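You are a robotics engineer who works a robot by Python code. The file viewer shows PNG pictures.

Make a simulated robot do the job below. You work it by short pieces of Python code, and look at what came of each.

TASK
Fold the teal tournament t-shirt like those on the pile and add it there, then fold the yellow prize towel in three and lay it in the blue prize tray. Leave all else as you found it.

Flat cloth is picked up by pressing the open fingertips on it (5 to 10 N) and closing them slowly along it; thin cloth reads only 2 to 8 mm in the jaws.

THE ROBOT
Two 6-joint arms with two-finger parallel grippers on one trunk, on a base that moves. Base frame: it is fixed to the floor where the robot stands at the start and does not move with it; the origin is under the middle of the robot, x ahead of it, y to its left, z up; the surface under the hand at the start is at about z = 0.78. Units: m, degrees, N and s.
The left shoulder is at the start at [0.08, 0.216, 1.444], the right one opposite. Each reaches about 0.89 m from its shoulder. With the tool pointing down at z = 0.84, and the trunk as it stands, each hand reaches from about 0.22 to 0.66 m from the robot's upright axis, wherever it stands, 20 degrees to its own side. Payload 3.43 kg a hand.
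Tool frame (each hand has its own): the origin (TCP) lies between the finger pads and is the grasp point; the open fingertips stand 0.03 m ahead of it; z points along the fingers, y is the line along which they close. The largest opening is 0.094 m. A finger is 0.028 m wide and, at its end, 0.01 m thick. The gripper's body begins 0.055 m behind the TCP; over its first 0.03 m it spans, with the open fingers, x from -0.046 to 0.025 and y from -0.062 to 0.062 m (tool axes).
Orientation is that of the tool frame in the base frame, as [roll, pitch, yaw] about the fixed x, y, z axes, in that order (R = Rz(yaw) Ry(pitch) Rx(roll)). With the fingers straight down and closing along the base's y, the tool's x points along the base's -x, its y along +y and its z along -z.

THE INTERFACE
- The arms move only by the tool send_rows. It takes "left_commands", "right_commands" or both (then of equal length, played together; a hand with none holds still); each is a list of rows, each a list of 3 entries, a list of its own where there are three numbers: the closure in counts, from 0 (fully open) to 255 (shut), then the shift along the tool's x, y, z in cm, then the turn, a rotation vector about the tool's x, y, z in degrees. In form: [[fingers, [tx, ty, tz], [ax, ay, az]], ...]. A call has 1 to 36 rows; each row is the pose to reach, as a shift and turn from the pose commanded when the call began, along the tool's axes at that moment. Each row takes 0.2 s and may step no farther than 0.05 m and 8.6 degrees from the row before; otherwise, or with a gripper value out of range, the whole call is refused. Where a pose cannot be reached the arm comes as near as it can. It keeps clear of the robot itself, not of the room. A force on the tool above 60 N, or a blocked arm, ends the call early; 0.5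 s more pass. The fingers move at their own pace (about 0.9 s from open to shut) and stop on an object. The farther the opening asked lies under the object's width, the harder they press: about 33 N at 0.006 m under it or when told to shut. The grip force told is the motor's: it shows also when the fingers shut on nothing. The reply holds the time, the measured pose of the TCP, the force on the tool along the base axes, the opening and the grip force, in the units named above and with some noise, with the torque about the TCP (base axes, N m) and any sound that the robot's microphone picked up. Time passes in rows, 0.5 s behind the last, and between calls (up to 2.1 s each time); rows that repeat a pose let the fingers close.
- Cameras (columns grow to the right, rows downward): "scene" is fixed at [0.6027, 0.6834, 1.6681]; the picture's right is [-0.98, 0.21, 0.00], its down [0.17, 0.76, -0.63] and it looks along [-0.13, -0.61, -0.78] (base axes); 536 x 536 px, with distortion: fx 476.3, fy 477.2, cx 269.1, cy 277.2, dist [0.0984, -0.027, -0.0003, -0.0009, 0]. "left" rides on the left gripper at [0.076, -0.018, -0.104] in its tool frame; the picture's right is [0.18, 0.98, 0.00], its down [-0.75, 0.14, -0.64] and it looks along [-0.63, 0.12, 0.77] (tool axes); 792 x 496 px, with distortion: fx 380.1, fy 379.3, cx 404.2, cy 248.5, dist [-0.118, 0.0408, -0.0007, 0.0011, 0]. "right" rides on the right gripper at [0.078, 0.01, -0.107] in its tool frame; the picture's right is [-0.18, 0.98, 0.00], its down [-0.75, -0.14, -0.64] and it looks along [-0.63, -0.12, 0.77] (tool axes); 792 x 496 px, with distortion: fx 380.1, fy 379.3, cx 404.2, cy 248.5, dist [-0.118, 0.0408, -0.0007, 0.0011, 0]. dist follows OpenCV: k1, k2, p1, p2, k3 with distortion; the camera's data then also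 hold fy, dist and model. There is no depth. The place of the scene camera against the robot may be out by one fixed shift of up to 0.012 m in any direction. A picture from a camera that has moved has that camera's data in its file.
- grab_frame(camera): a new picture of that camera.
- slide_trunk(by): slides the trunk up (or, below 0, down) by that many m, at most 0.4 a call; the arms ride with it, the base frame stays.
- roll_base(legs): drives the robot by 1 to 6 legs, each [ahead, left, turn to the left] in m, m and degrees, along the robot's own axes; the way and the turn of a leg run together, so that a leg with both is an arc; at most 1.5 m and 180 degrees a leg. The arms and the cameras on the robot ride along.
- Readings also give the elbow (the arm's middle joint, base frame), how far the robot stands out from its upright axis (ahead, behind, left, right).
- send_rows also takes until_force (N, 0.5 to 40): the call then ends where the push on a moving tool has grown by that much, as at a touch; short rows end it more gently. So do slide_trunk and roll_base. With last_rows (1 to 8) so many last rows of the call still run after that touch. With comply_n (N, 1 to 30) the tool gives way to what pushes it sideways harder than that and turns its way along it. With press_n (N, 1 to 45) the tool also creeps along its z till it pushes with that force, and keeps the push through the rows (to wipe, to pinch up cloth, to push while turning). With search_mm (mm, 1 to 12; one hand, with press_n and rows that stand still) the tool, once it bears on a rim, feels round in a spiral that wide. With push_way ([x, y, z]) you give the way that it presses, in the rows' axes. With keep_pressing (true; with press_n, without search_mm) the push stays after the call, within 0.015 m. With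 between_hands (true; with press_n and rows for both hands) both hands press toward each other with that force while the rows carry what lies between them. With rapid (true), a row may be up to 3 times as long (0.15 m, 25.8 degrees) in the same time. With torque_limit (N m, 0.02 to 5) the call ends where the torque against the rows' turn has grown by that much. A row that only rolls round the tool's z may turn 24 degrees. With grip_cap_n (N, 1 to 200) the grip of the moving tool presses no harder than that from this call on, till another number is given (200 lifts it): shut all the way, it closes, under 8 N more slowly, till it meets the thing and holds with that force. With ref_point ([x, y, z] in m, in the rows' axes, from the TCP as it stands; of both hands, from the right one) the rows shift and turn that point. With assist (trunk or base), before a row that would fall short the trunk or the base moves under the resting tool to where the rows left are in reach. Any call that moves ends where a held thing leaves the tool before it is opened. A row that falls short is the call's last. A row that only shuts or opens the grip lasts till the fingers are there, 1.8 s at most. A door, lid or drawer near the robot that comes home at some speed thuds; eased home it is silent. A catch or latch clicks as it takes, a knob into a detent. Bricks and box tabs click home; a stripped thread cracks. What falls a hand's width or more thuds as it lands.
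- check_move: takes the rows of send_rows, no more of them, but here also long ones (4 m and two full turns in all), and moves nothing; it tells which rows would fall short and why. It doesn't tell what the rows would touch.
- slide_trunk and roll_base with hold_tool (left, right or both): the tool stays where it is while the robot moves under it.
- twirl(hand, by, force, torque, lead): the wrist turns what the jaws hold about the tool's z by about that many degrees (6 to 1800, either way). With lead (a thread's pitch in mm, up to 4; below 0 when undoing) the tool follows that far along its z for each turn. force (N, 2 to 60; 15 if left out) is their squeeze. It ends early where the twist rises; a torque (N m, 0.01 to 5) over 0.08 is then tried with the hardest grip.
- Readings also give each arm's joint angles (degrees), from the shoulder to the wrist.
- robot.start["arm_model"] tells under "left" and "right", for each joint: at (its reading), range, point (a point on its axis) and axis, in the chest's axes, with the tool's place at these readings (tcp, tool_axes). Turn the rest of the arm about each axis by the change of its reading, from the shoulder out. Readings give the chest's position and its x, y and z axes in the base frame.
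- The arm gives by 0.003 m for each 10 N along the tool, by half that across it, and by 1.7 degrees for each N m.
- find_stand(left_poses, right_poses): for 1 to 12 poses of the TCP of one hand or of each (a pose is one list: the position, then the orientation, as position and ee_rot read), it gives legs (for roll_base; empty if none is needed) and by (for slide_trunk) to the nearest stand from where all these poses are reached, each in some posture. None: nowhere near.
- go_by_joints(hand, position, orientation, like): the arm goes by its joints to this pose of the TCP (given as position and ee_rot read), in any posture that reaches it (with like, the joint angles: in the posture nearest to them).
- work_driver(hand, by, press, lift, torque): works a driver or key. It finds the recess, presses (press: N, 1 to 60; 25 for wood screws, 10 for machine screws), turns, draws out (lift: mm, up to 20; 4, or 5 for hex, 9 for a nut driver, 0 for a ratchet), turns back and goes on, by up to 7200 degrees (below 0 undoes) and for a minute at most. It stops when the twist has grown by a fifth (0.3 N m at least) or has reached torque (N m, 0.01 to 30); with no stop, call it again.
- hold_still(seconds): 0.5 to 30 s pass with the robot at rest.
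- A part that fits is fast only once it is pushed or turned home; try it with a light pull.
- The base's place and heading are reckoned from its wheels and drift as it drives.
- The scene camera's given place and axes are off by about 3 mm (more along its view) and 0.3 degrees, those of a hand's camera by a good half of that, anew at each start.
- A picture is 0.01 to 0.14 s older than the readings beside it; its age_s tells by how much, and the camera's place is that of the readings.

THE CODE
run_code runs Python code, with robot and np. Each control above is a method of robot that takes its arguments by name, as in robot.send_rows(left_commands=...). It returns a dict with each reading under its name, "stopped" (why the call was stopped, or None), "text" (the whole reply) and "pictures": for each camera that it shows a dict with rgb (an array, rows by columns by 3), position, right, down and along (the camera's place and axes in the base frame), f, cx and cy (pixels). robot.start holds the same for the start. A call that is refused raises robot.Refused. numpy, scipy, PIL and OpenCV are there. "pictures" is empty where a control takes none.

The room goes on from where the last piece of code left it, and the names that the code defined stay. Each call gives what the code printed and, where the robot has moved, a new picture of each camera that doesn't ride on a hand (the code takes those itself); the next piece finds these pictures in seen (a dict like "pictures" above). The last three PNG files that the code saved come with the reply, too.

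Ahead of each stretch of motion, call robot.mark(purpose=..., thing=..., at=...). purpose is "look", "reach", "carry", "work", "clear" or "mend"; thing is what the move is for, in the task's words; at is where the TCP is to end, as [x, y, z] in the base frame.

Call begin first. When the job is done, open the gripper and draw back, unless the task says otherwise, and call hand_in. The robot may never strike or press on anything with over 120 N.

Request:
begin()

```text
The code runs in /workdir/runs/start0.
t: 0.0
left_position: [0.471, 0.2487, 0.9257]
left_ee_rot: [180.0, 0.0, -180.0]
left_ft_force: [0.0, 0.0, 0.0]
left_torque: [0.0, 0.0, 0.0]
left_finger_gap: 0.094
left_grip_force: 0.0
left_joint angles: [4.8, 6.1, 0.0, 98.4, 0.0, -104.5, -4.8]
left_elbow: [0.155, 0.222, 1.087]
right_position: [0.5649, -0.1789, 0.8928]
right_ee_rot: [-180.0, 0.0, 180.0]
right_ft_force: [0.0, 0.0, 0.0]
right_torque: [0.0, 0.0, 0.0]
right_finger_gap: 0.094
right_grip_force: 0.1
right_joint angles: [-4.3, 21.5, 0.0, 71.3, 0.0, -92.7, 4.3]
right_elbow: [0.247, -0.203, 1.12]
trunk travel left (down, up): [-0.775, 0.065]
robot x, y, heading: [-0.0, -0.0032, 0.3]
stands out: [0.61, 0.33, 0.31, 0.3]
chest position: [0.0003, -0.0, 1.4434]
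chest axes: [[1.0, 0.0, -0.0002], [0.0, 1.0, 0.0], [0.0002, 0.0, 1.0]]
at 0 s; pictures: scene
```

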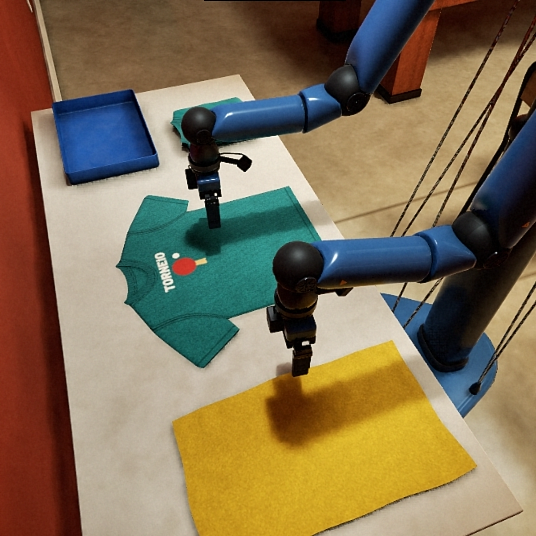

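```python
from PIL import Image
import cv2, json
print(robot.start.keys())
print(robot.start['arm_model'])
P={}
for c in ['scene','left','right']:
    r=robot.grab_frame(camera=c)
    P[c]=r['pictures'][c]
    print({k:v for k,v in P[c].items() if k!='rgb'})
Image.fromarray(P['scene']['rgb']).resize((1608,1608),Image.LANCZOS).save('scene.png')
Image.fromarray(P['left']['rgb']).save('left.png')
Image.fromarray(P['right']['rgb']).save('right.png')
```

```text
dict_keys(['stopped', 'text', 't', 'left_position', 'left_ee_rot', 'left_ft_force', 'left_torque', 'left_finger_gap', 'left_grip_force', 'left_joint angles', 'left_elbow', 'right_position', 'right_ee_rot', 'right_ft_force', 'right_torque', 'right_finger_gap', 'right_grip_force', 'right_joint angles', 'right_elbow', 'trunk travel left (down, up)', 'robot x, y, heading', 'stands out', 'chest position', 'chest axes', 'pictures', 'arm_model'])
{'left': {'at': [4.84, 6.12, 0.0, 98.4, 0.0, -104.51, -4.82], 'range': [[-107.0, 107.0], [-66.0, 124.0], [0.0, 0.0], [2.0, 147.0], [-164.0, 164.0], [-115.0, 115.0], [-172.0, 172.0]], 'point': [[0.0796, 0.2156, 0.1021], [0.0797, 0.2156, 0.0002], [0.0912, 0.2166, -0.1079], [0.1549, 0.222, -0.3562], [0.2622, 0.2311, -0.3665], [0.4705, 0.2487, -0.3123], [0.4705, 0.2487, -0.3823]], 'axis': [[-0.0002, 0.0, 1.0], [0.0843, -0.9964, 0.0], [0.0, 0.0, 0.0], [0.0843, -0.9964, 0.0], [-0.9646, -0.0816, -0.2509], [0.0843, -0.9964, 0.0], [-0.0004, 0.0, 1.0]], 'slides': [False, False, False, False, False, False, False], 'tcp': [0.4705, 0.2487, -0.5173], 'tool_axes': [[-1.0, -0.0003, -0.0004], [-0.0003, 1.0, 0.0], [0.0004, 0.0, -1.0]]}, 'right': {'at': [-4.34, 21.45, 0.0, 71.31, -0.02, -92.73, 4.31], 'range': [[-107.0, 107.0], [-66.0, 124.0], [0.0, 0.0], [2.0, 147.0], [-164.0, 164.0], [-115.0, 115.0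], [-172.0, 172.0]], 'point': [[0.0796, -0.2157, 0.1021], [0.0797, -0.2157, 0.0002], [0.1193, -0.2126, -0.101], [0.2463, -0.203, -0.3235], [0.3492, -0.1952, -0.3556], [0.5643, -0.1789, -0.3451], [0.5644, -0.1789, -0.4151]], 'axis': [[0.0002, 0.0, -1.0], [0.0757, -0.9971, 0.0], [0.0, 0.0, 0.0], [0.0757, -0.9971, 0.0], [0.996, 0.0756, 0.0483], [0.0757, -0.9971, 0.0003], [0.0008, -0.0003, -1.0]], 'slides': [False, False, False, False, False, False, False], 'tcp': [0.5645, -0.1789, -0.5501], 'tool_axes': [[-1.0, -0.0005, -0.0008], [-0.0005, 1.0, -0.0003], [0.0008, -0.0003, -1.0]]}}
{'position': array([0.6027, 0.6834, 1.6681]), 'right': array([-0.9769,  0.2136,  0.    ]), 'down': array([ 0.1665,  0.7616, -0.6263]), 'along': array([-0.1338, -0.6119, -0.7796]), 'f': 476.3, 'cx': 269.1, 'cy': 277.2, 'fy': 477.2, 'dist': array([ 0.0984, -0.027 , -0.0003, -0.0009,  0.    ]), 'model': 'radial', 'age_s': 0.108}
{'position': array([0.3955, 0.2301, 1.0301]), 'right': array([-0.1844,  0.9829, -0.    ]), 'down': array([0.7534, 0.1413, 0.6422]), 'along': array([ 0.6312,  0.1184, -0.7665]), 'f': 380.1, 'cx': 404.2, 'cy': 248.5, 'fy': 379.3, 'dist': array([-0.118 ,  0.0408, -0.0007,  0.0011,  0.    ]), 'model': 'radial', 'age_s': 0.051}
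{'position': array([ 0.4864, -0.1692,  0.9999]), 'right': array([ 1.840e-01,  9.829e-01, -2.000e-04]), 'down': array([ 0.7529, -0.1408,  0.6429]), 'along': array([ 0.6319, -0.1184, -0.7659]), 'f': 380.1, 'cx': 404.2, 'cy': 248.5, 'fy': 379.3, 'dist': array([-0.118 ,  0.0408, -0.0007,  0.0011,  0.    ]), 'model': 'radial', 'age_s': 0.029}
at 0 s; pictures: scene.png, left.png, right.png
```

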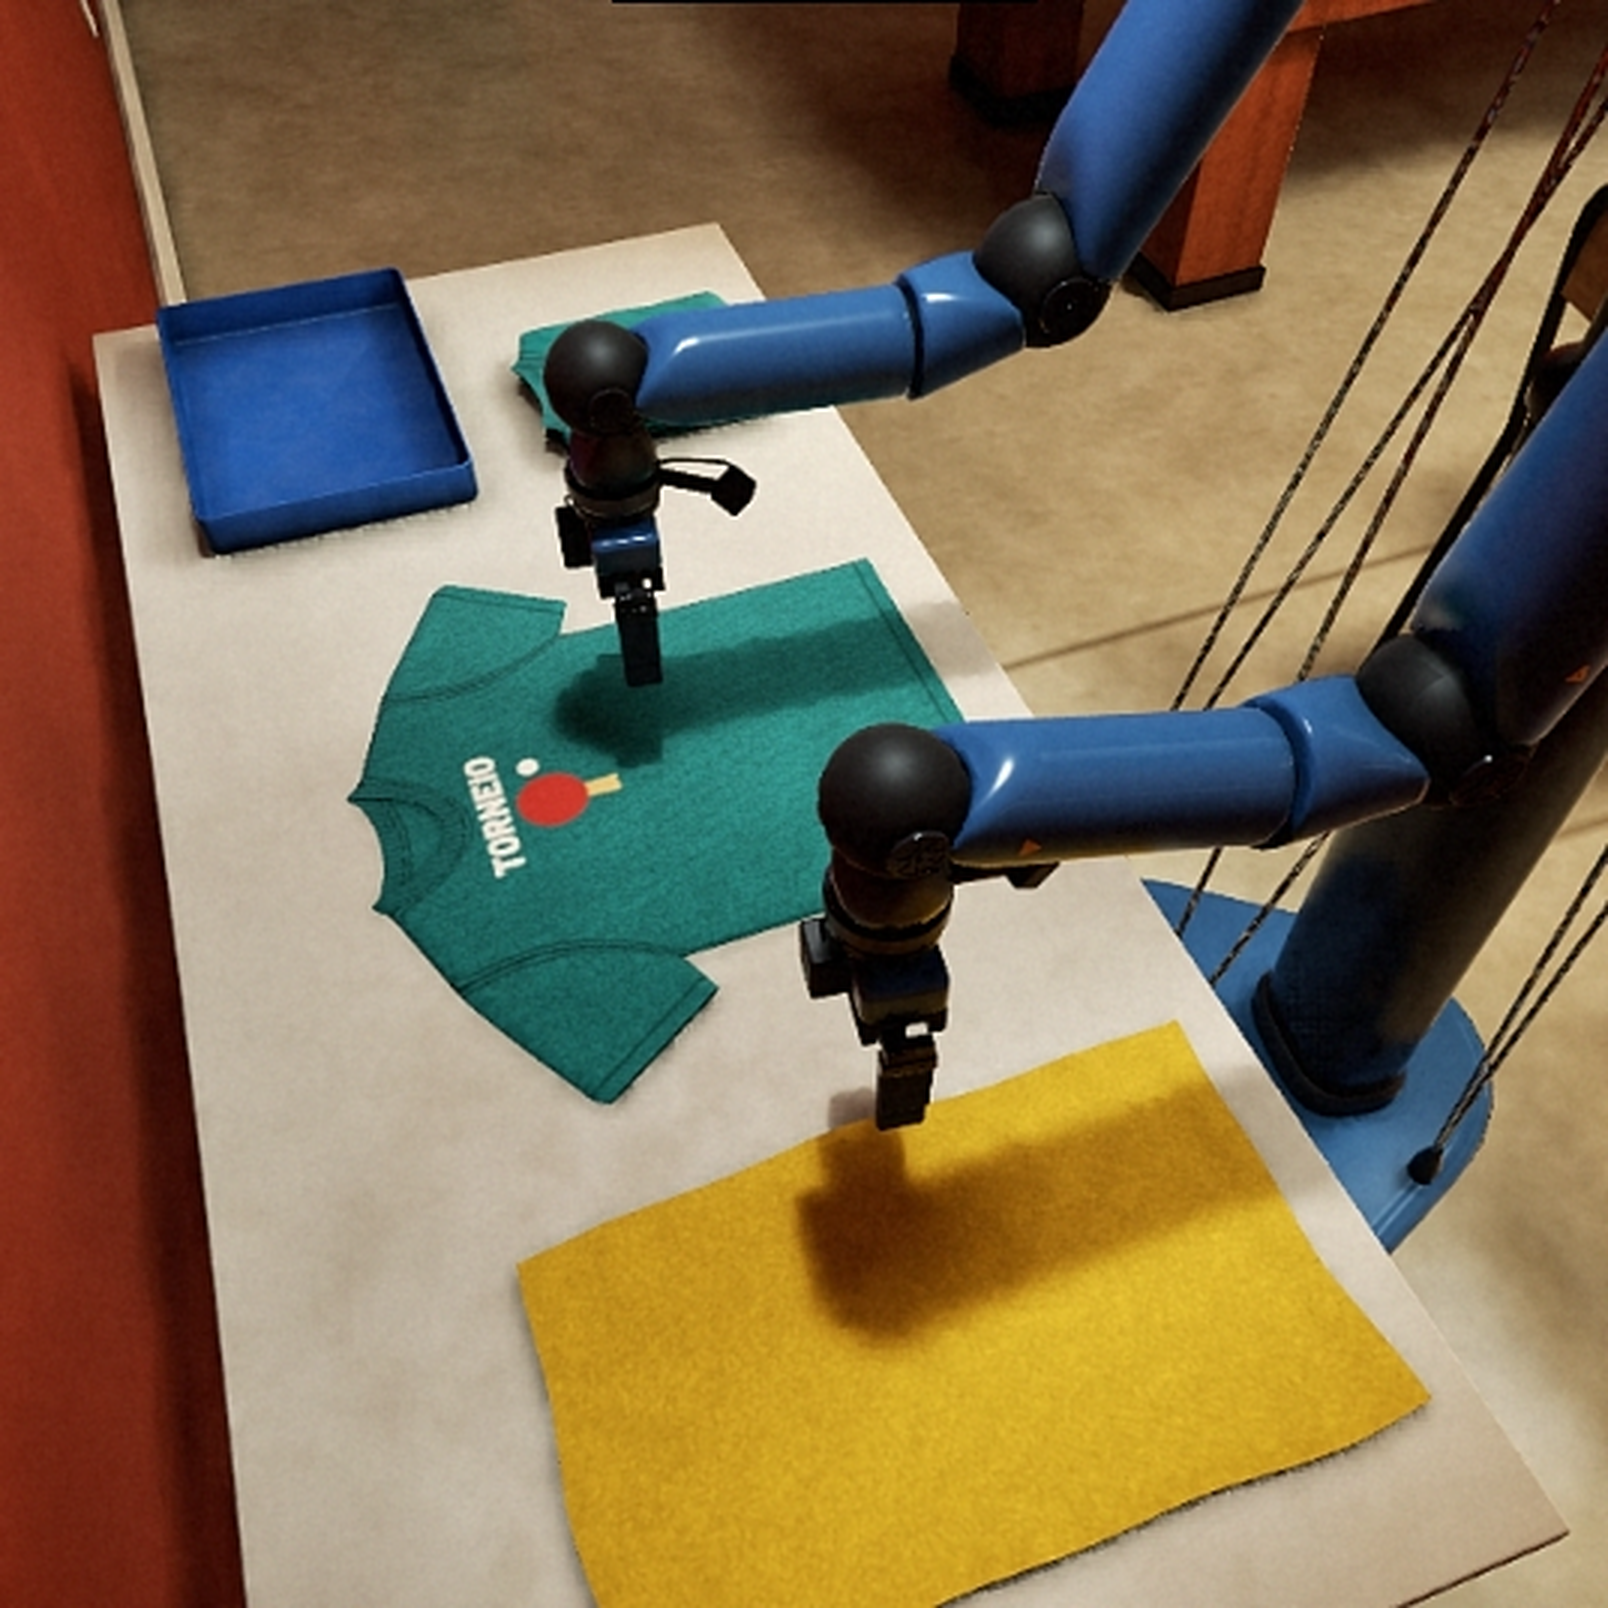

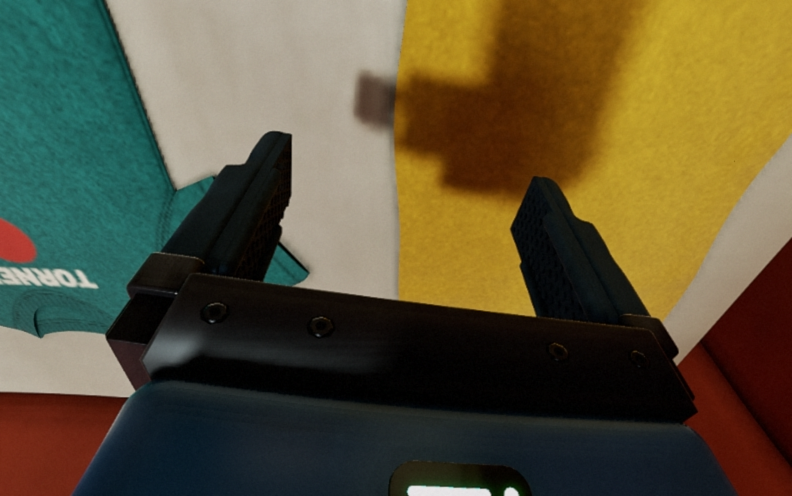

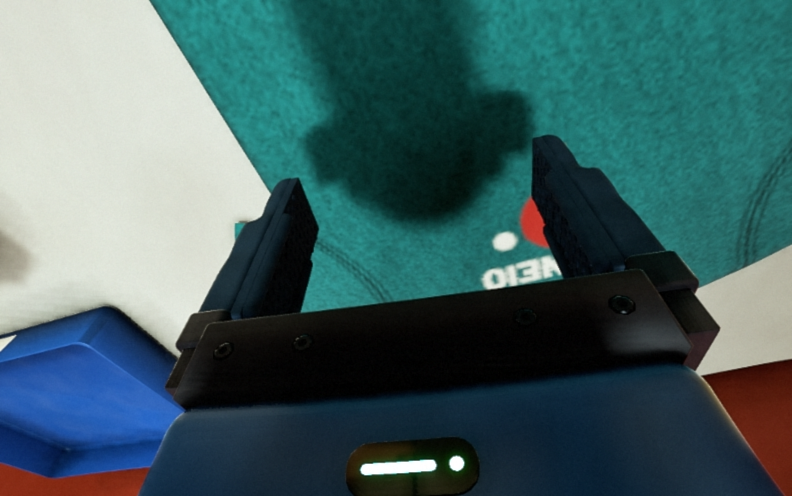

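```python
from scipy.spatial.transform import Rotation as Rot
def Kd(p):
    return np.array([[p['f'],0,p['cx']],[0,p['fy'],p['cy']],[0,0,1.]]), np.array(p['dist'],float)
def Rc(p): return np.array([p['right'],p['down'],p['along']],float)
def proj(p,X):
    X=np.atleast_2d(np.array(X,float)); K,d=Kd(p)
    Xc=(X-np.array(p['position']))@Rc(p).T
    x=Xc[:,0]/Xc[:,2]; y=Xc[:,1]/Xc[:,2]; r2=x*x+y*y
    k=1+d[0]*r2+d[1]*r2*r2+d[4]*r2**3
    xd=x*k+2*d[2]*x*y+d[3]*(r2+2*x*x); yd=y*k+d[2]*(r2+2*y*y)+2*d[3]*x*y
    uv=np.stack([K[0,0]*xd+K[0,2],K[1,1]*yd+K[1,2]],1)
    uv[(Xc[:,2]<=0.01)|(r2>2.6)]=-1e4
    return uv
def ray(p,uv):
    K,d=Kd(p); uv=np.atleast_2d(np.array(uv,float))
    n=cv2.undistortPointsIter(uv.reshape(-1,1,2),K,d,None,None,(cv2.TERM_CRITERIA_COUNT|cv2.TERM_CRITERIA_EPS,100,1e-9)).reshape(-1,2)
    v=np.c_[n,np.ones(len(n))]@Rc(p)
    return v/np.linalg.norm(v,axis=1,keepdims=True)
def unproj(p,uv,z=0.78):
    v=ray(p,uv); o=np.array(p['position'])
    return o+v*((z-o[2])/v[:,2])[:,None]
def topview(p,xr=(0.15,1.0),yr=(-1.05,0.75),z=0.78,s=1000,grid=0.1,name=None):
    # up = +x, left = +y
    H=int((xr[1]-xr[0])*s); W=int((yr[1]-yr[0])*s)
    xs=xr[1]-(np.arange(H)+.5)/s; ys=yr[1]-(np.arange(W)+.5)/s
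    X,Y=np.meshgrid(xs,ys,indexing='ij')
    uv=proj(p,np.c_[X.ravel(),Y.ravel(),np.full(X.size,z)]).astype(np.float32)
    im=cv2.remap(p['rgb'],uv[:,0].reshape(H,W),uv[:,1].reshape(H,W),cv2.INTER_CUBIC)
    im=np.ascontiguousarray(im)
    if grid:
        ov=im.copy()
        for x in np.arange(np.ceil(xr[0]/grid)*grid,xr[1],grid):
            r=int((xr[1]-x)*s); cv2.line(ov,(0,r),(W,r),(255,255,255),1); cv2.putText(im,'%.2f'%x,(2,r-2),0,0.45,(255,0,255),1);cv2.putText(ov,'%.2f'%x,(2,r-2),0,0.45,(255,0,255),1)
        for y in np.arange(np.ceil(yr[0]/grid)*grid,yr[1],grid):
            c=int((yr[1]-y)*s); cv2.line(ov,(c,0),(c,H),(255,255,255),1); cv2.putText(im,'%.2f'%y,(c+2,12),0,0.45,(255,0,255),1);cv2.putText(ov,'%.2f'%y,(c+2,12),0,0.45,(255,0,255),1)
        im=cv2.addWeighted(im,0.7,ov,0.3,0)
    if name: Image.fromarray(im).save(name)
    return im
def crop(p,box,k,name,gamma=1):
    a=p['rgb'] if isinstance(p,dict) else p
    a=(255*(a/255.)**gamma).astype(np.uint8)
    im=Image.fromarray(a).crop(box); im.resize((im.width*k,im.height*k),Image.BICUBIC).save(name)
S0=P['scene']
topview(S0,name='top.png')
crop(S0,(150,80,300,170),8,'pile.png',0.7)
```

```text
at 0 s; pictures: top.png, pile.png
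```

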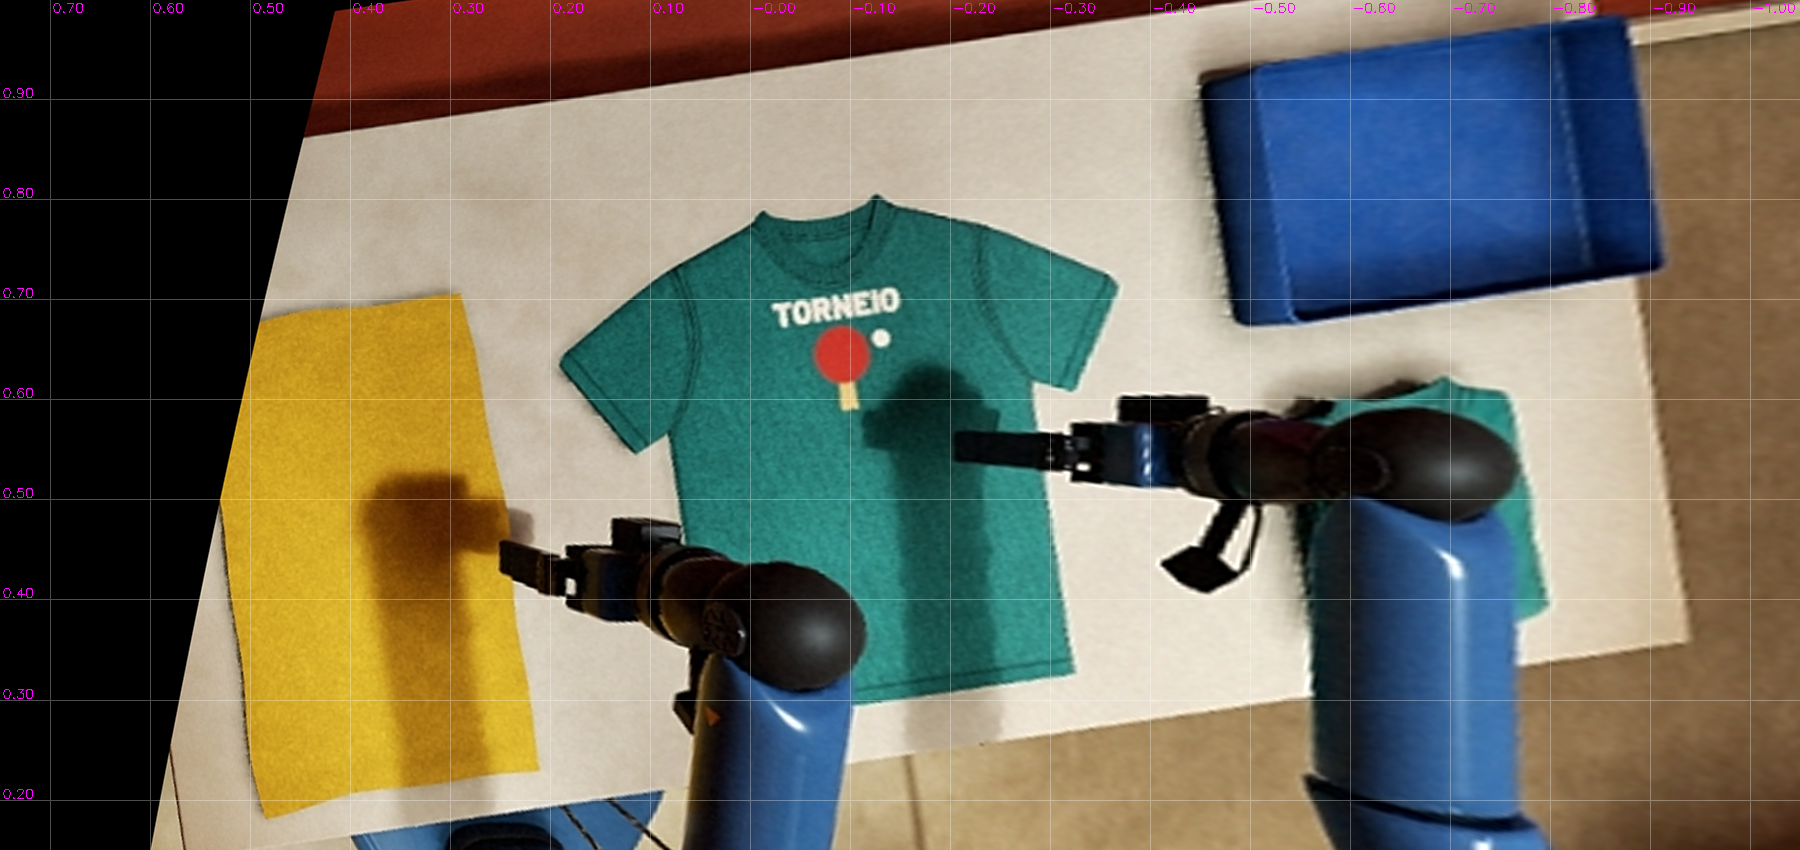

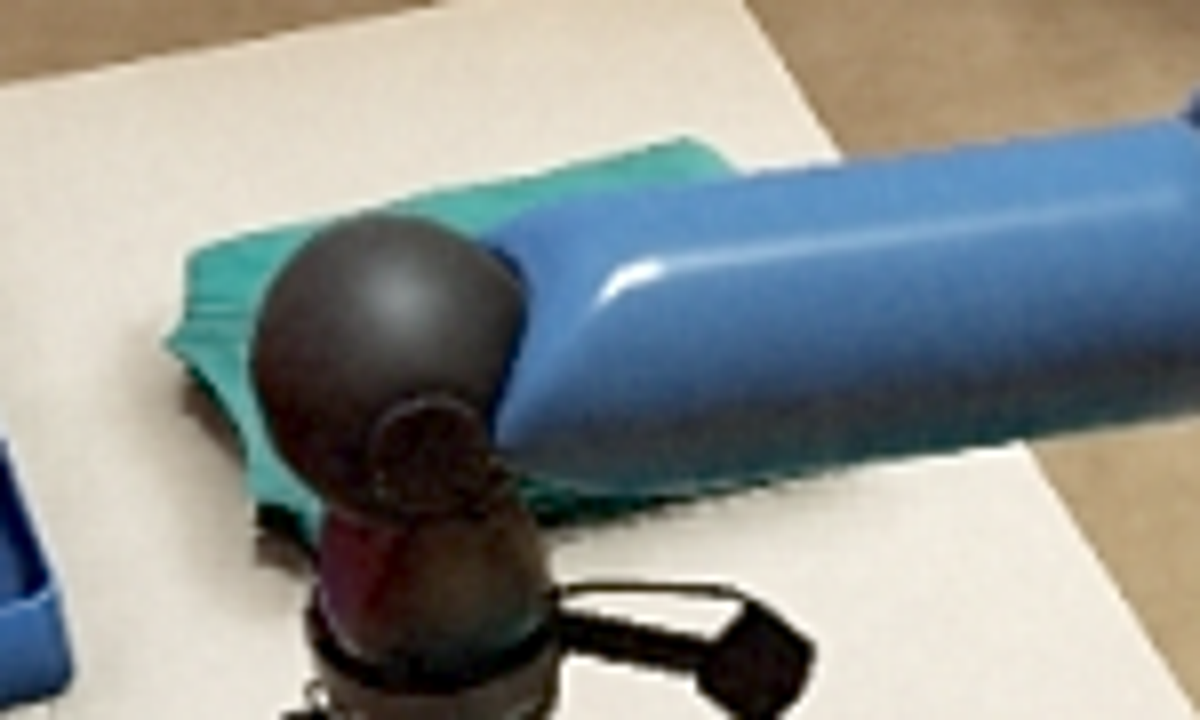

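```python
from scipy.spatial.transform import Slerp
from scipy.optimize import least_squares
AM=robot.start['arm_model']
last=robot.start
def Rm(rpy): return Rot.from_euler('xyz',rpy,degrees=True)
def down(yaw=0,tilt=0,taxis=None):
    # fingers down; yaw 0 = start posture (camera toward robot). tilt: lean of fingers toward horizontal direction taxis (deg azimuth)
    R=Rot.from_euler('z',yaw,degrees=True)*Rm([180,0,180])
    if tilt:
        a=np.radians(yaw if taxis is None else taxis); d=np.array([np.cos(a),np.sin(a),0])
        ax=np.cross([0,0,-1],d)
        R=Rot.from_rotvec(ax*np.radians(tilt))*R
    return R
def fk(h,q,chest=np.array([0.0003,0,1.4434]),cax=np.eye(3)):
    m=AM[h]; R=np.eye(3); t=np.zeros(3); pts=[]
    for i in range(7):
        p=np.array(m['point'][i]); a=np.array(m['axis'][i])
        pts.append(R@p+t)
        if np.linalg.norm(a)<.5: continue
        Ri=Rot.from_rotvec(a/np.linalg.norm(a)*np.radians(q[i]-m['at'][i])).as_matrix()
        t=R@(p-Ri@p)+t; R=R@Ri
    tcp=R@np.array(m['tcp'])+t; Rt=R@np.array(m['tool_axes']).T
    C=np.array(cax).T
    return C@tcp+chest, C@Rt, np.array(pts)@C.T+chest
def ik(h,pos,R,chest,cax=np.eye(3),q0=None):
    m=AM[h]; idx=[0,1,3,4,5,6]; q0=np.array(m['at'] if q0 is None else q0,float)
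    lo=np.array([m['range'][i][0] for i in idx]); hi=np.array([m['range'][i][1] for i in idx])
    def f(x):
        q=np.zeros(7); q[idx]=x; p,Rt,_=fk(h,q,chest,cax)
        return np.r_[(p-pos),0.2*(Rot.from_matrix(Rt)*R.inv()).as_rotvec()]
    s=least_squares(f,np.clip(q0[idx],lo+.1,hi-.1),bounds=(lo,hi))
    q=np.zeros(7); q[idx]=s.x
    return q,np.linalg.norm(s.fun),fk(h,q,chest,cax)[2]
np.set_printoptions(precision=3,suppress=True,linewidth=160)
for dz in [0,-0.1,-0.15,-0.2,-0.25]:
    ch=np.array([0,0,1.4434+dz]); print('dz',dz)
    for h,p in [('left',(0.68,0.12,0.81)),('left',(0.72,-0.1,0.81)),('left',(0.72,0.0,0.92)),('right',(0.31,0.02,0.81)),('right',(0.31,-0.1,0.92)),('right',(0.73,-0.3,0.81)),('left',(0.35,-0.3,0.81))]:
        q,e,pts=ik(h,np.array(p),down(8),ch); print(h,p,q.round(0),round(e,4),'elbow',pts[3])
```

```text
dz 0
left (0.68, 0.12, 0.81) [ -9.  48.   0.  12.  -0. -52.  17.] 0.047 elbow [0.369 0.17  1.226]
left (0.72, -0.1, 0.81) [-26.  50.   0.  12.  -0. -45.  34.] 0.1186 elbow [0.351 0.082 1.24 ]
left (0.72, 0.0, 0.92) [-19.  58.   0.  12.   0. -61.  27.] 0.0472 elbow [0.389 0.112 1.281]
right (0.31, 0.02, 0.81) [-46.  -3.   0.  88.   0. -85.  38.] 0.0 elbow [ 0.091 -0.204  1.08 ]
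right (0.31, -0.1, 0.92) [ -27.  -15.    0.  119.    0. -104.   19.] 0.0 elbow [ 0.027 -0.242  1.084]
right (0.73, -0.3, 0.81) [  7.  49.   0.  12.  -0. -49. -15.] 0.0787 elbow [ 0.374 -0.254  1.233]
left (0.35, -0.3, 0.81) [-62.  47.   0.  12.   0. -54.  70.] 0.0305 elbow [ 0.214 -0.041  1.223]
dz -0.1
left (0.68, 0.12, 0.81) [ -9.  56.   0.  12.   0. -67.  17.] 0.0052 elbow [0.396 0.165 1.17 ]
left (0.72, -0.1, 0.81) [-26.  57.   0.  12.   0. -56.  34.] 0.0772 elbow [0.372 0.072 1.18 ]
left (0.72, 0.0, 0.92) [-19.  66.   0.  12.   0. -75.  27.] 0.0188 elbow [0.408 0.105 1.229]
right (0.31, 0.02, 0.81) [ -46.   -4.    0.  107.    0. -103.   38.] 0.0 elbow [ 0.088 -0.207  0.98 ]
right (0.31, -0.1, 0.92) [ -27.  -15.    0.  135.    0. -115.   19.] 0.0223 elbow [ 0.03  -0.241  0.984]
right (0.73, -0.3, 0.81) [  7.  57.   0.  12.  -0. -62. -15.] 0.0371 elbow [ 0.4   -0.257  1.175]
left (0.35, -0.3, 0.81) [-62.  43.   0.  37.   0. -80.  70.] 0.0 elbow [ 0.208 -0.028  1.105]
dz -0.15
left (0.68, 0.12, 0.81) [ -9.  48.   0.  37.   0. -85.  17.] 0.0 elbow [0.371 0.169 1.08 ]
left (0.72, -0.1, 0.81) [-26.  61.   0.  12.   0. -63.  34.] 0.061 elbow [0.381 0.067 1.153]
left (0.72, 0.0, 0.92) [-19.  70.   0.  12.   0. -81.  27.] 0.0088 elbow [0.414 0.103 1.205]
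right (0.31, 0.02, 0.81) [ -46.   -2.    0.  115.    0. -112.   38.] 0.0 elbow [ 0.095 -0.2    0.93 ]
right (0.31, -0.1, 0.92) [ -27.  -16.    0.  143.    0. -115.   19.] 0.0483 elbow [ 0.021 -0.245  0.935]
right (0.73, -0.3, 0.81) [  7.  61.   0.  12.  -0. -69. -15.] 0.0209 elbow [ 0.411 -0.259  1.148]
left (0.35, -0.3, 0.81) [-62.  41.   0.  51.   0. -92.  70.] 0.0 elbow [ 0.202 -0.018  1.042]
dz -0.2
left (0.68, 0.12, 0.81) [ -9.  46.   0.  49.   0. -96.  17.] 0.0 elbow [0.364 0.17  1.021]
left (0.72, -0.1, 0.81) [-26.  65.   0.  12.   0. -69.  34.] 0.0477 elbow [0.389 0.063 1.127]
left (0.72, 0.0, 0.92) [-19.  74.   0.  12.   0. -86.  27.] 0.0014 elbow [0.42  0.101 1.181]
right (0.31, 0.02, 0.81) [ -46.   -3.    0.  122.    0. -115.   38.] 0.0188 elbow [ 0.093 -0.202  0.88 ]
right (0.31, -0.1, 0.92) [ -27.  -15.    0.  147.    0. -115.   19.] 0.0759 elbow [ 0.026 -0.243  0.884]
right (0.73, -0.3, 0.81) [  7.  65.   0.  12.  -0. -76. -15.] 0.0076 elbow [ 0.421 -0.26   1.123]
left (0.35, -0.3, 0.81) [ -62.   40.    0.   60.    0. -101.   70.] 0.0 elbow [ 0.202 -0.018  0.992]
dz -0.25
left (0.68, 0.12, 0.81) [  -9.   47.    0.   57.    0. -104.   17.] 0.0 elbow [0.367 0.17  0.974]
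left (0.72, -0.1, 0.81) [-26.  69.   0.  12.   0. -75.  34.] 0.0372 elbow [0.396 0.06  1.101]
left (0.72, 0.0, 0.92) [-19.  72.   0.  26.   0. -98.  27.] 0.0 elbow [0.417 0.102 1.117]
right (0.31, 0.02, 0.81) [ -46.   -4.    0.  130.    0. -115.   38.] 0.0458 elbow [ 0.088 -0.207  0.83 ]
right (0.31, -0.1, 0.92) [ -27.  -12.    0.  147.    0. -115.   19.] 0.111 elbow [ 0.046 -0.233  0.831]
right (0.73, -0.3, 0.81) [  7.  63.   0.  25.  -0. -88. -15.] 0.0 elbow [ 0.416 -0.259  1.061]
left (0.35, -0.3, 0.81) [ -62.   42.    0.   67.    0. -109.   70.] 0.0 elbow [ 0.205 -0.023  0.948]
at 0 s; pictures: none, as the robot has not moved
```

```python
def pose(h,r=None):
    r=r or last
    return np.array(r[h+'_position'],float), Rm(r[h+'_ee_rot'])
CMD={h:pose(h) for h in ('left','right')}
GR={'left':0,'right':0}
def cnt(gap): return int(round(255*(1-gap/0.094)))
def show(r):
    print('t',r['t'],'stopped',r['stopped'])
    for h in('left','right'):
        print(' ',h,r[h+'_position'],r[h+'_ee_rot'],'F',r[h+'_ft_force'],'gap',r[h+'_finger_gap'],'gf',r[h+'_grip_force'],'elb',r[h+'_elbow'])
    print('  base',r['robot x, y, heading'],'chest',r['chest position'])
    ex=[l for l in r['text'].split('\n') if not any(l.startswith(k) for k in ('t:','left_','right_','trunk travel','robot x','stands out','chest '))]
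    if ex: print('  ',ex)
def torows(h,traj,base=None):
    p0,R0=base or CMD[h]; rows=[]
    for p,R,g in traj:
        rows.append([int(g),[float(v) for v in R0.inv().apply(np.array(p)-p0)*100],[float(v) for v in np.degrees((R0.inv()*R).as_rotvec())]])
    return rows
def ease(n): 
    t=np.arange(1,n+1)/n
    return 0.5*t+0.5*(0.5-0.5*np.cos(np.pi*t))
def line(h,p1,R1=None,g=None,n=None,start=None,v=0.04,w=7.):
    p0,R0,g0=start or (*CMD[h],GR[h]); R1=R0 if R1 is None else R1; g=g0 if g is None else g
    p1=np.array(p1,float)
    if n is None: n=max(1,int(np.ceil(1.3*max(np.linalg.norm(p1-p0)/v,np.degrees((R0.inv()*R1).magnitude())/w))))
    sl=Slerp([0,1],Rot.concatenate([R0,R1]))
    return [(p0+(p1-p0)*s,sl(min(s,1)),g) for s in ease(n)]
def send(L=None,R=None,check=False,**kw):
    global last
    T={'left':L,'right':R}; n=max(len(t) for t in T.values() if t)
    a={}
    for h,t in T.items():
        if t:
            T[h]=t=list(t)+[t[-1]]*(n-len(t)); a[h+'_commands']=torows(h,t)
    if check:
        r=robot.check_move(**a); print(r['text']); return r
    r=robot.send_rows(**a,**kw); last=r
    for h,t in T.items():
        if t:
            GR[h]=t[-1][2]
            pm,Rmm=pose(h)
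            if r['stopped'] or 'press_n' in kw or np.linalg.norm(pm-t[-1][0])>0.004: CMD[h]=(pm,Rmm)
            else: CMD[h]=(np.array(t[-1][0]),t[-1][1])
    show(r); return r
def grab(c): return robot.grab_frame(camera=c)['pictures'][c]
def avg(c,n=6):
    ps=[grab(c) for _ in range(n)]; p=dict(ps[-1]); p['rgb']=np.mean([q['rgb'] for q in ps],0).round().astype(np.uint8); return p
tgt=[0.35,-0.03,0.90]
robot.mark(purpose='reach',thing='teal tournament t-shirt',at=tgt)
send(R=line('right',tgt,down(8)))
S1=avg('scene')
crop(S1,(150,80,300,170),8,'pile.png',0.8)
topview(S1,xr=(0.25,0.7),yr=(-0.9,-0.45),z=0.81,s=2000,grid=0.05,name='top.png')
Image.fromarray(grab('right')['rgb']).save('right.png')
```

```text
t 2.3 stopped None
  left [0.471, 0.2487, 0.9254] [180.0, 0.0, -180.0] F [-0.3, -1.3, 0.3] gap 0.094 gf 0.1 elb [0.155, 0.222, 1.087]
  right [0.3491, -0.03, 0.9002] [-179.8, 0.3, -171.9] F [0.6, -0.1, 1.2] gap 0.094 gf 0.0 elb [0.086, -0.211, 1.079]
  base [-0.0, -0.0032, 0.3] chest [0.0001, -0.0, 1.4434]
   ["right joints allow a turn about the tool's z of: [140.0, -190.0]"]
at 2 s; pictures: scene, pile.png, top.png, right.png
```

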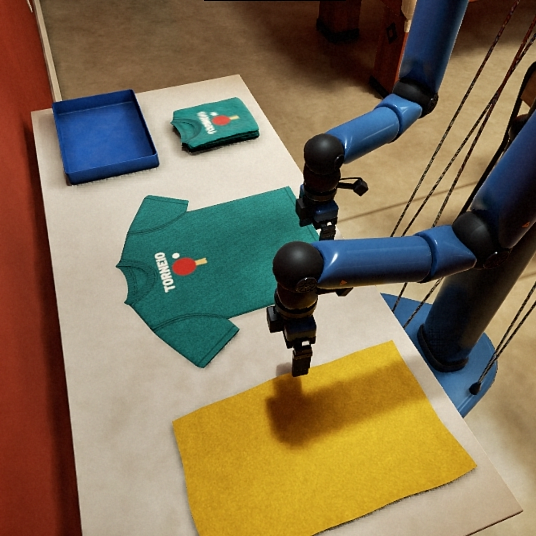

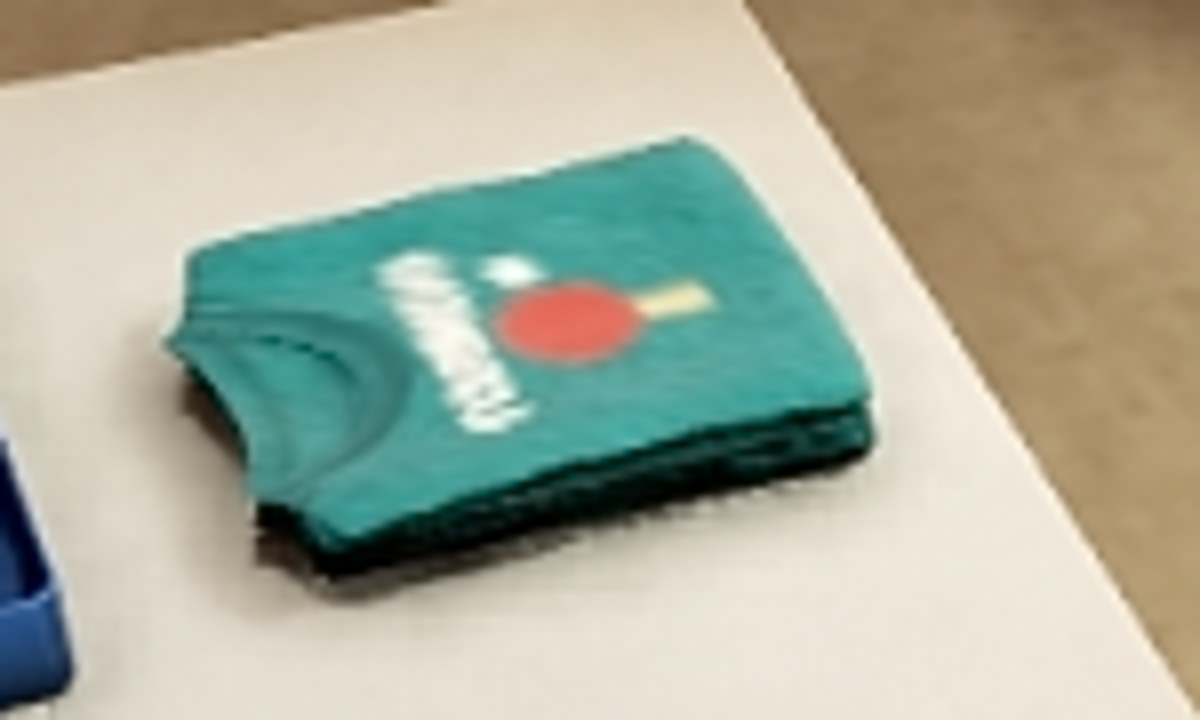

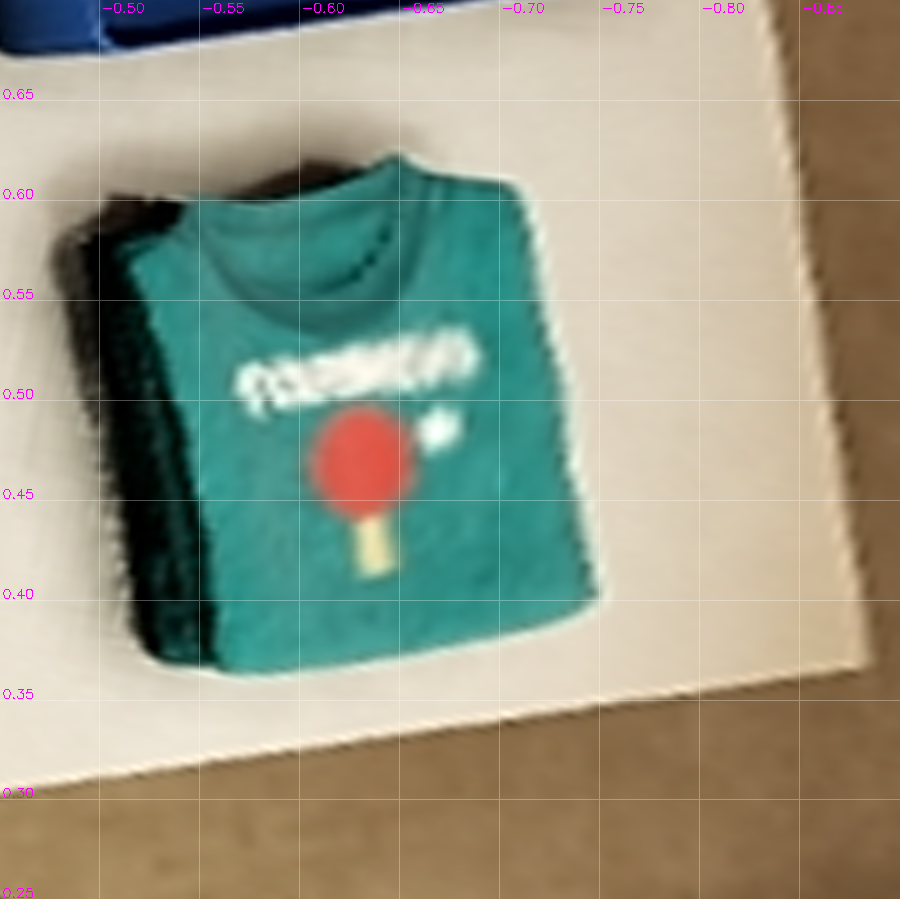

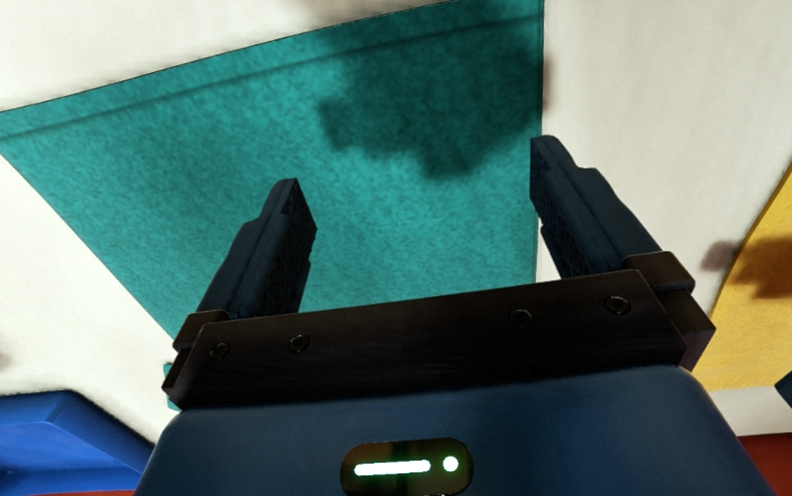

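```python
R1=avg('right',3); L1=avg('left',3)
kw=dict(xr=(0.2,0.86),yr=(-0.42,0.28),z=0.782,s=1400,grid=0.05)
a=topview(S1,name='t_s.png',**kw); b=topview(R1,name='t_r.png',**kw); c=topview(L1,name='t_l.png',**kw)
```

```text
at 2 s; pictures: t_s.png, t_r.png, t_l.png
```

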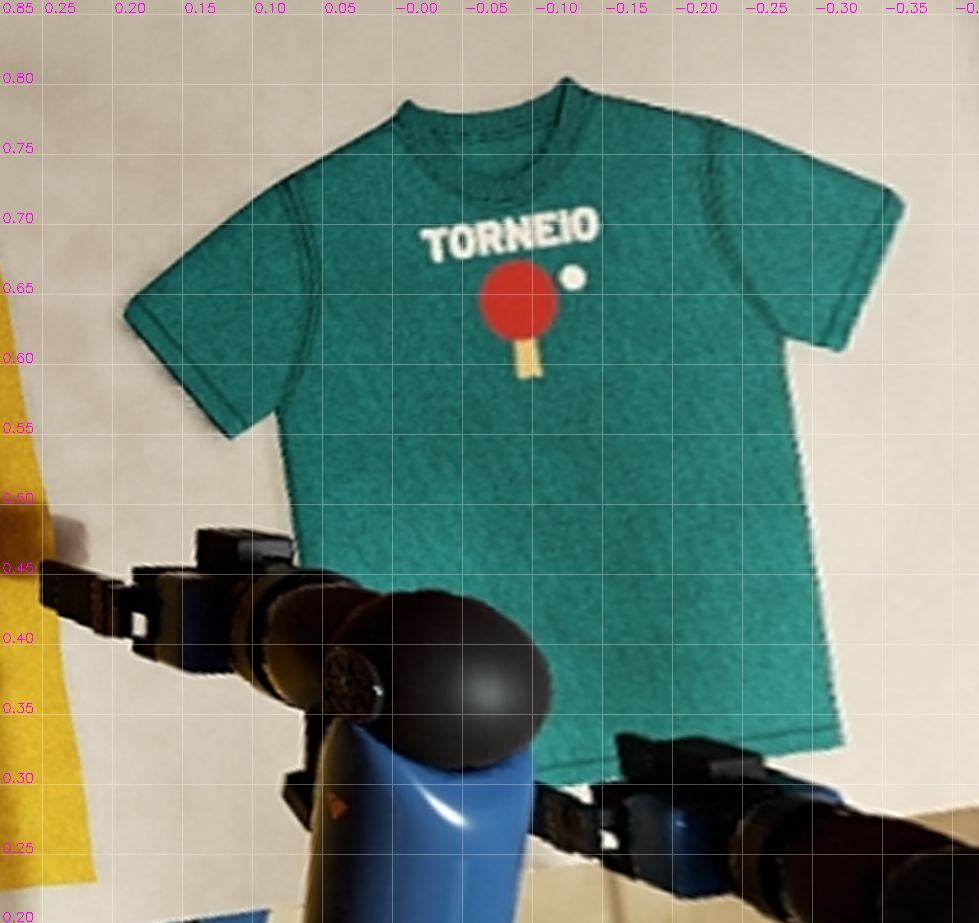

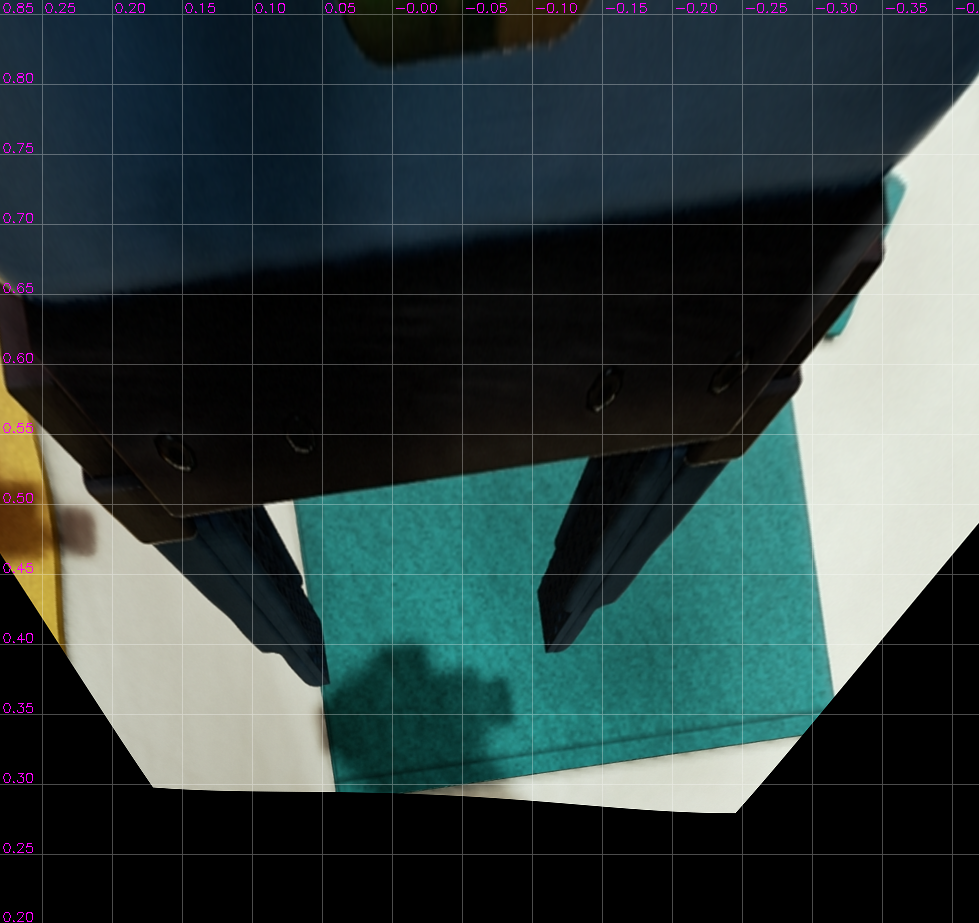

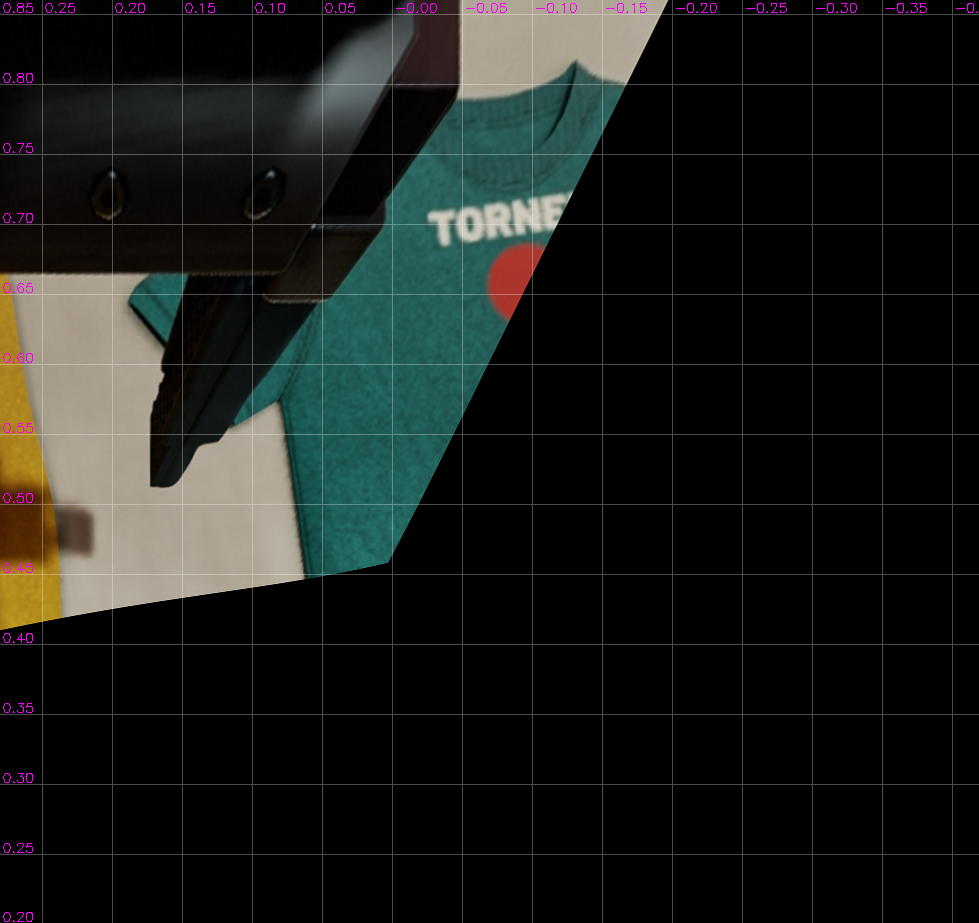

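```python
SOFF=np.array([0.009,0.0,0.0])
def scene(n=5):
    p=avg('scene',n); p['position']=np.array(p['position'])+SOFF; return p
S1=scene()
for nm,uv in [('anchor',(1425,1165)),('col',(1330,1085)),('plate tip',(1145,880)),('plate',(1390,1250)),('plate back',(1495,1080))]:
    for z in (0.1,0.2,0.3): print(nm,z,unproj(S1,np.array(uv)/3,z)[0])
crop(S1,(340,0,536,440),3,'base.png',0.6)
print(robot.find_stand(left_poses=[[0.737,0.02,0.812,180,0,-171.5]],right_poses=[[0.321,-0.042,0.812,180,0,-171.5]]))
```

```text
anchor 0.1 [-0.255  0.093  0.1  ]
anchor 0.2 [-0.2   0.13  0.2 ]
anchor 0.3 [-0.144  0.168  0.3  ]
col 0.1 [-0.195 -0.026  0.1  ]
col 0.2 [-0.143  0.02   0.2  ]
col 0.3 [-0.092  0.065  0.3  ]
plate tip 0.1 [-0.089 -0.366  0.1  ]
plate tip 0.2 [-0.045 -0.299  0.2  ]
plate tip 0.3 [ 0.    -0.232  0.3  ]
plate 0.1 [-0.167  0.179  0.1  ]
plate 0.2 [-0.118  0.211  0.2  ]
plate 0.3 [-0.068  0.243  0.3  ]
plate back 0.1 [-0.39   0.007  0.1  ]
plate back 0.2 [-0.326  0.051  0.2  ]
plate back 0.3 [-0.262  0.094  0.3  ]
{'stopped': None, 'text': 'legs: [[0.075, 0.0, 0.0], [0.0, 0.0, -15.0]]\nby: -0.1', 'legs': [[0.075, 0.0, 0.0], [0.0, 0.0, -15.0]], 'by': -0.1, 'pictures': {}}
at 2 s; pictures: scene, base.png
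```

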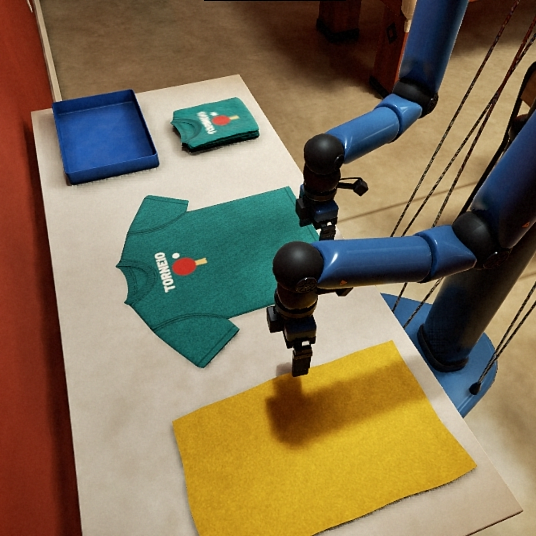

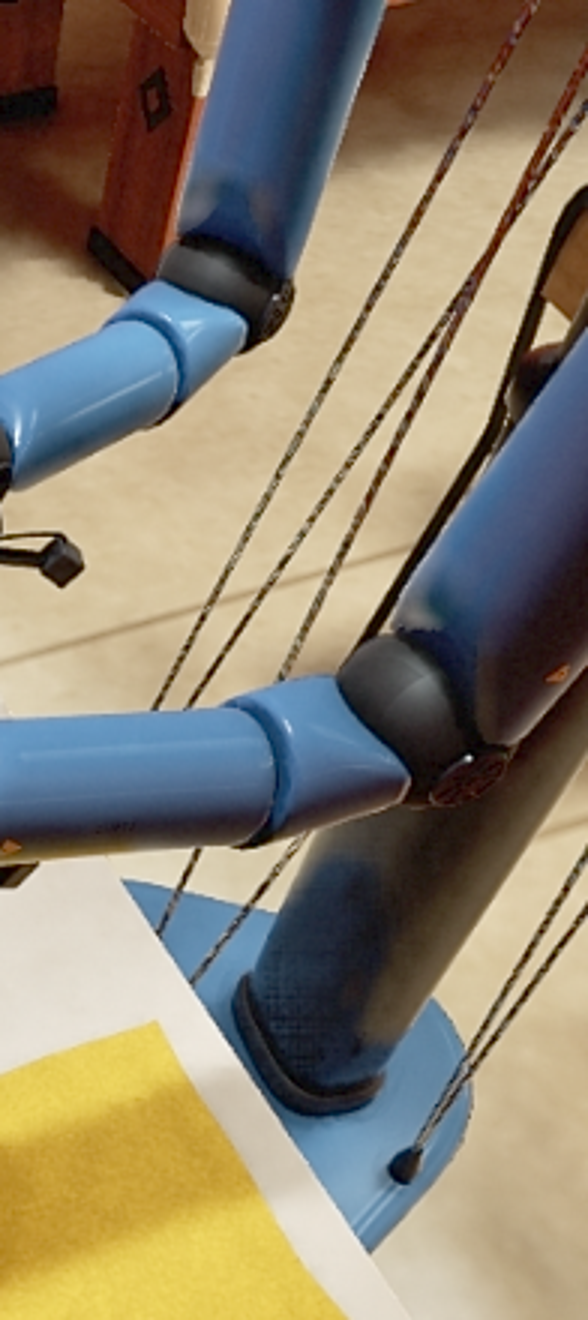

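```python
L1=avg('left',8); R1=avg('right',8)
crop(L1,(0,160,330,350),4,'a.png',0.6)
crop(R1,(0,0,560,200),3,'b.png',0.7)
crop(S1,(105,180,260,380),6,'c.png',0.7)
```

```text
at 2 s; pictures: a.png, b.png, c.png
```

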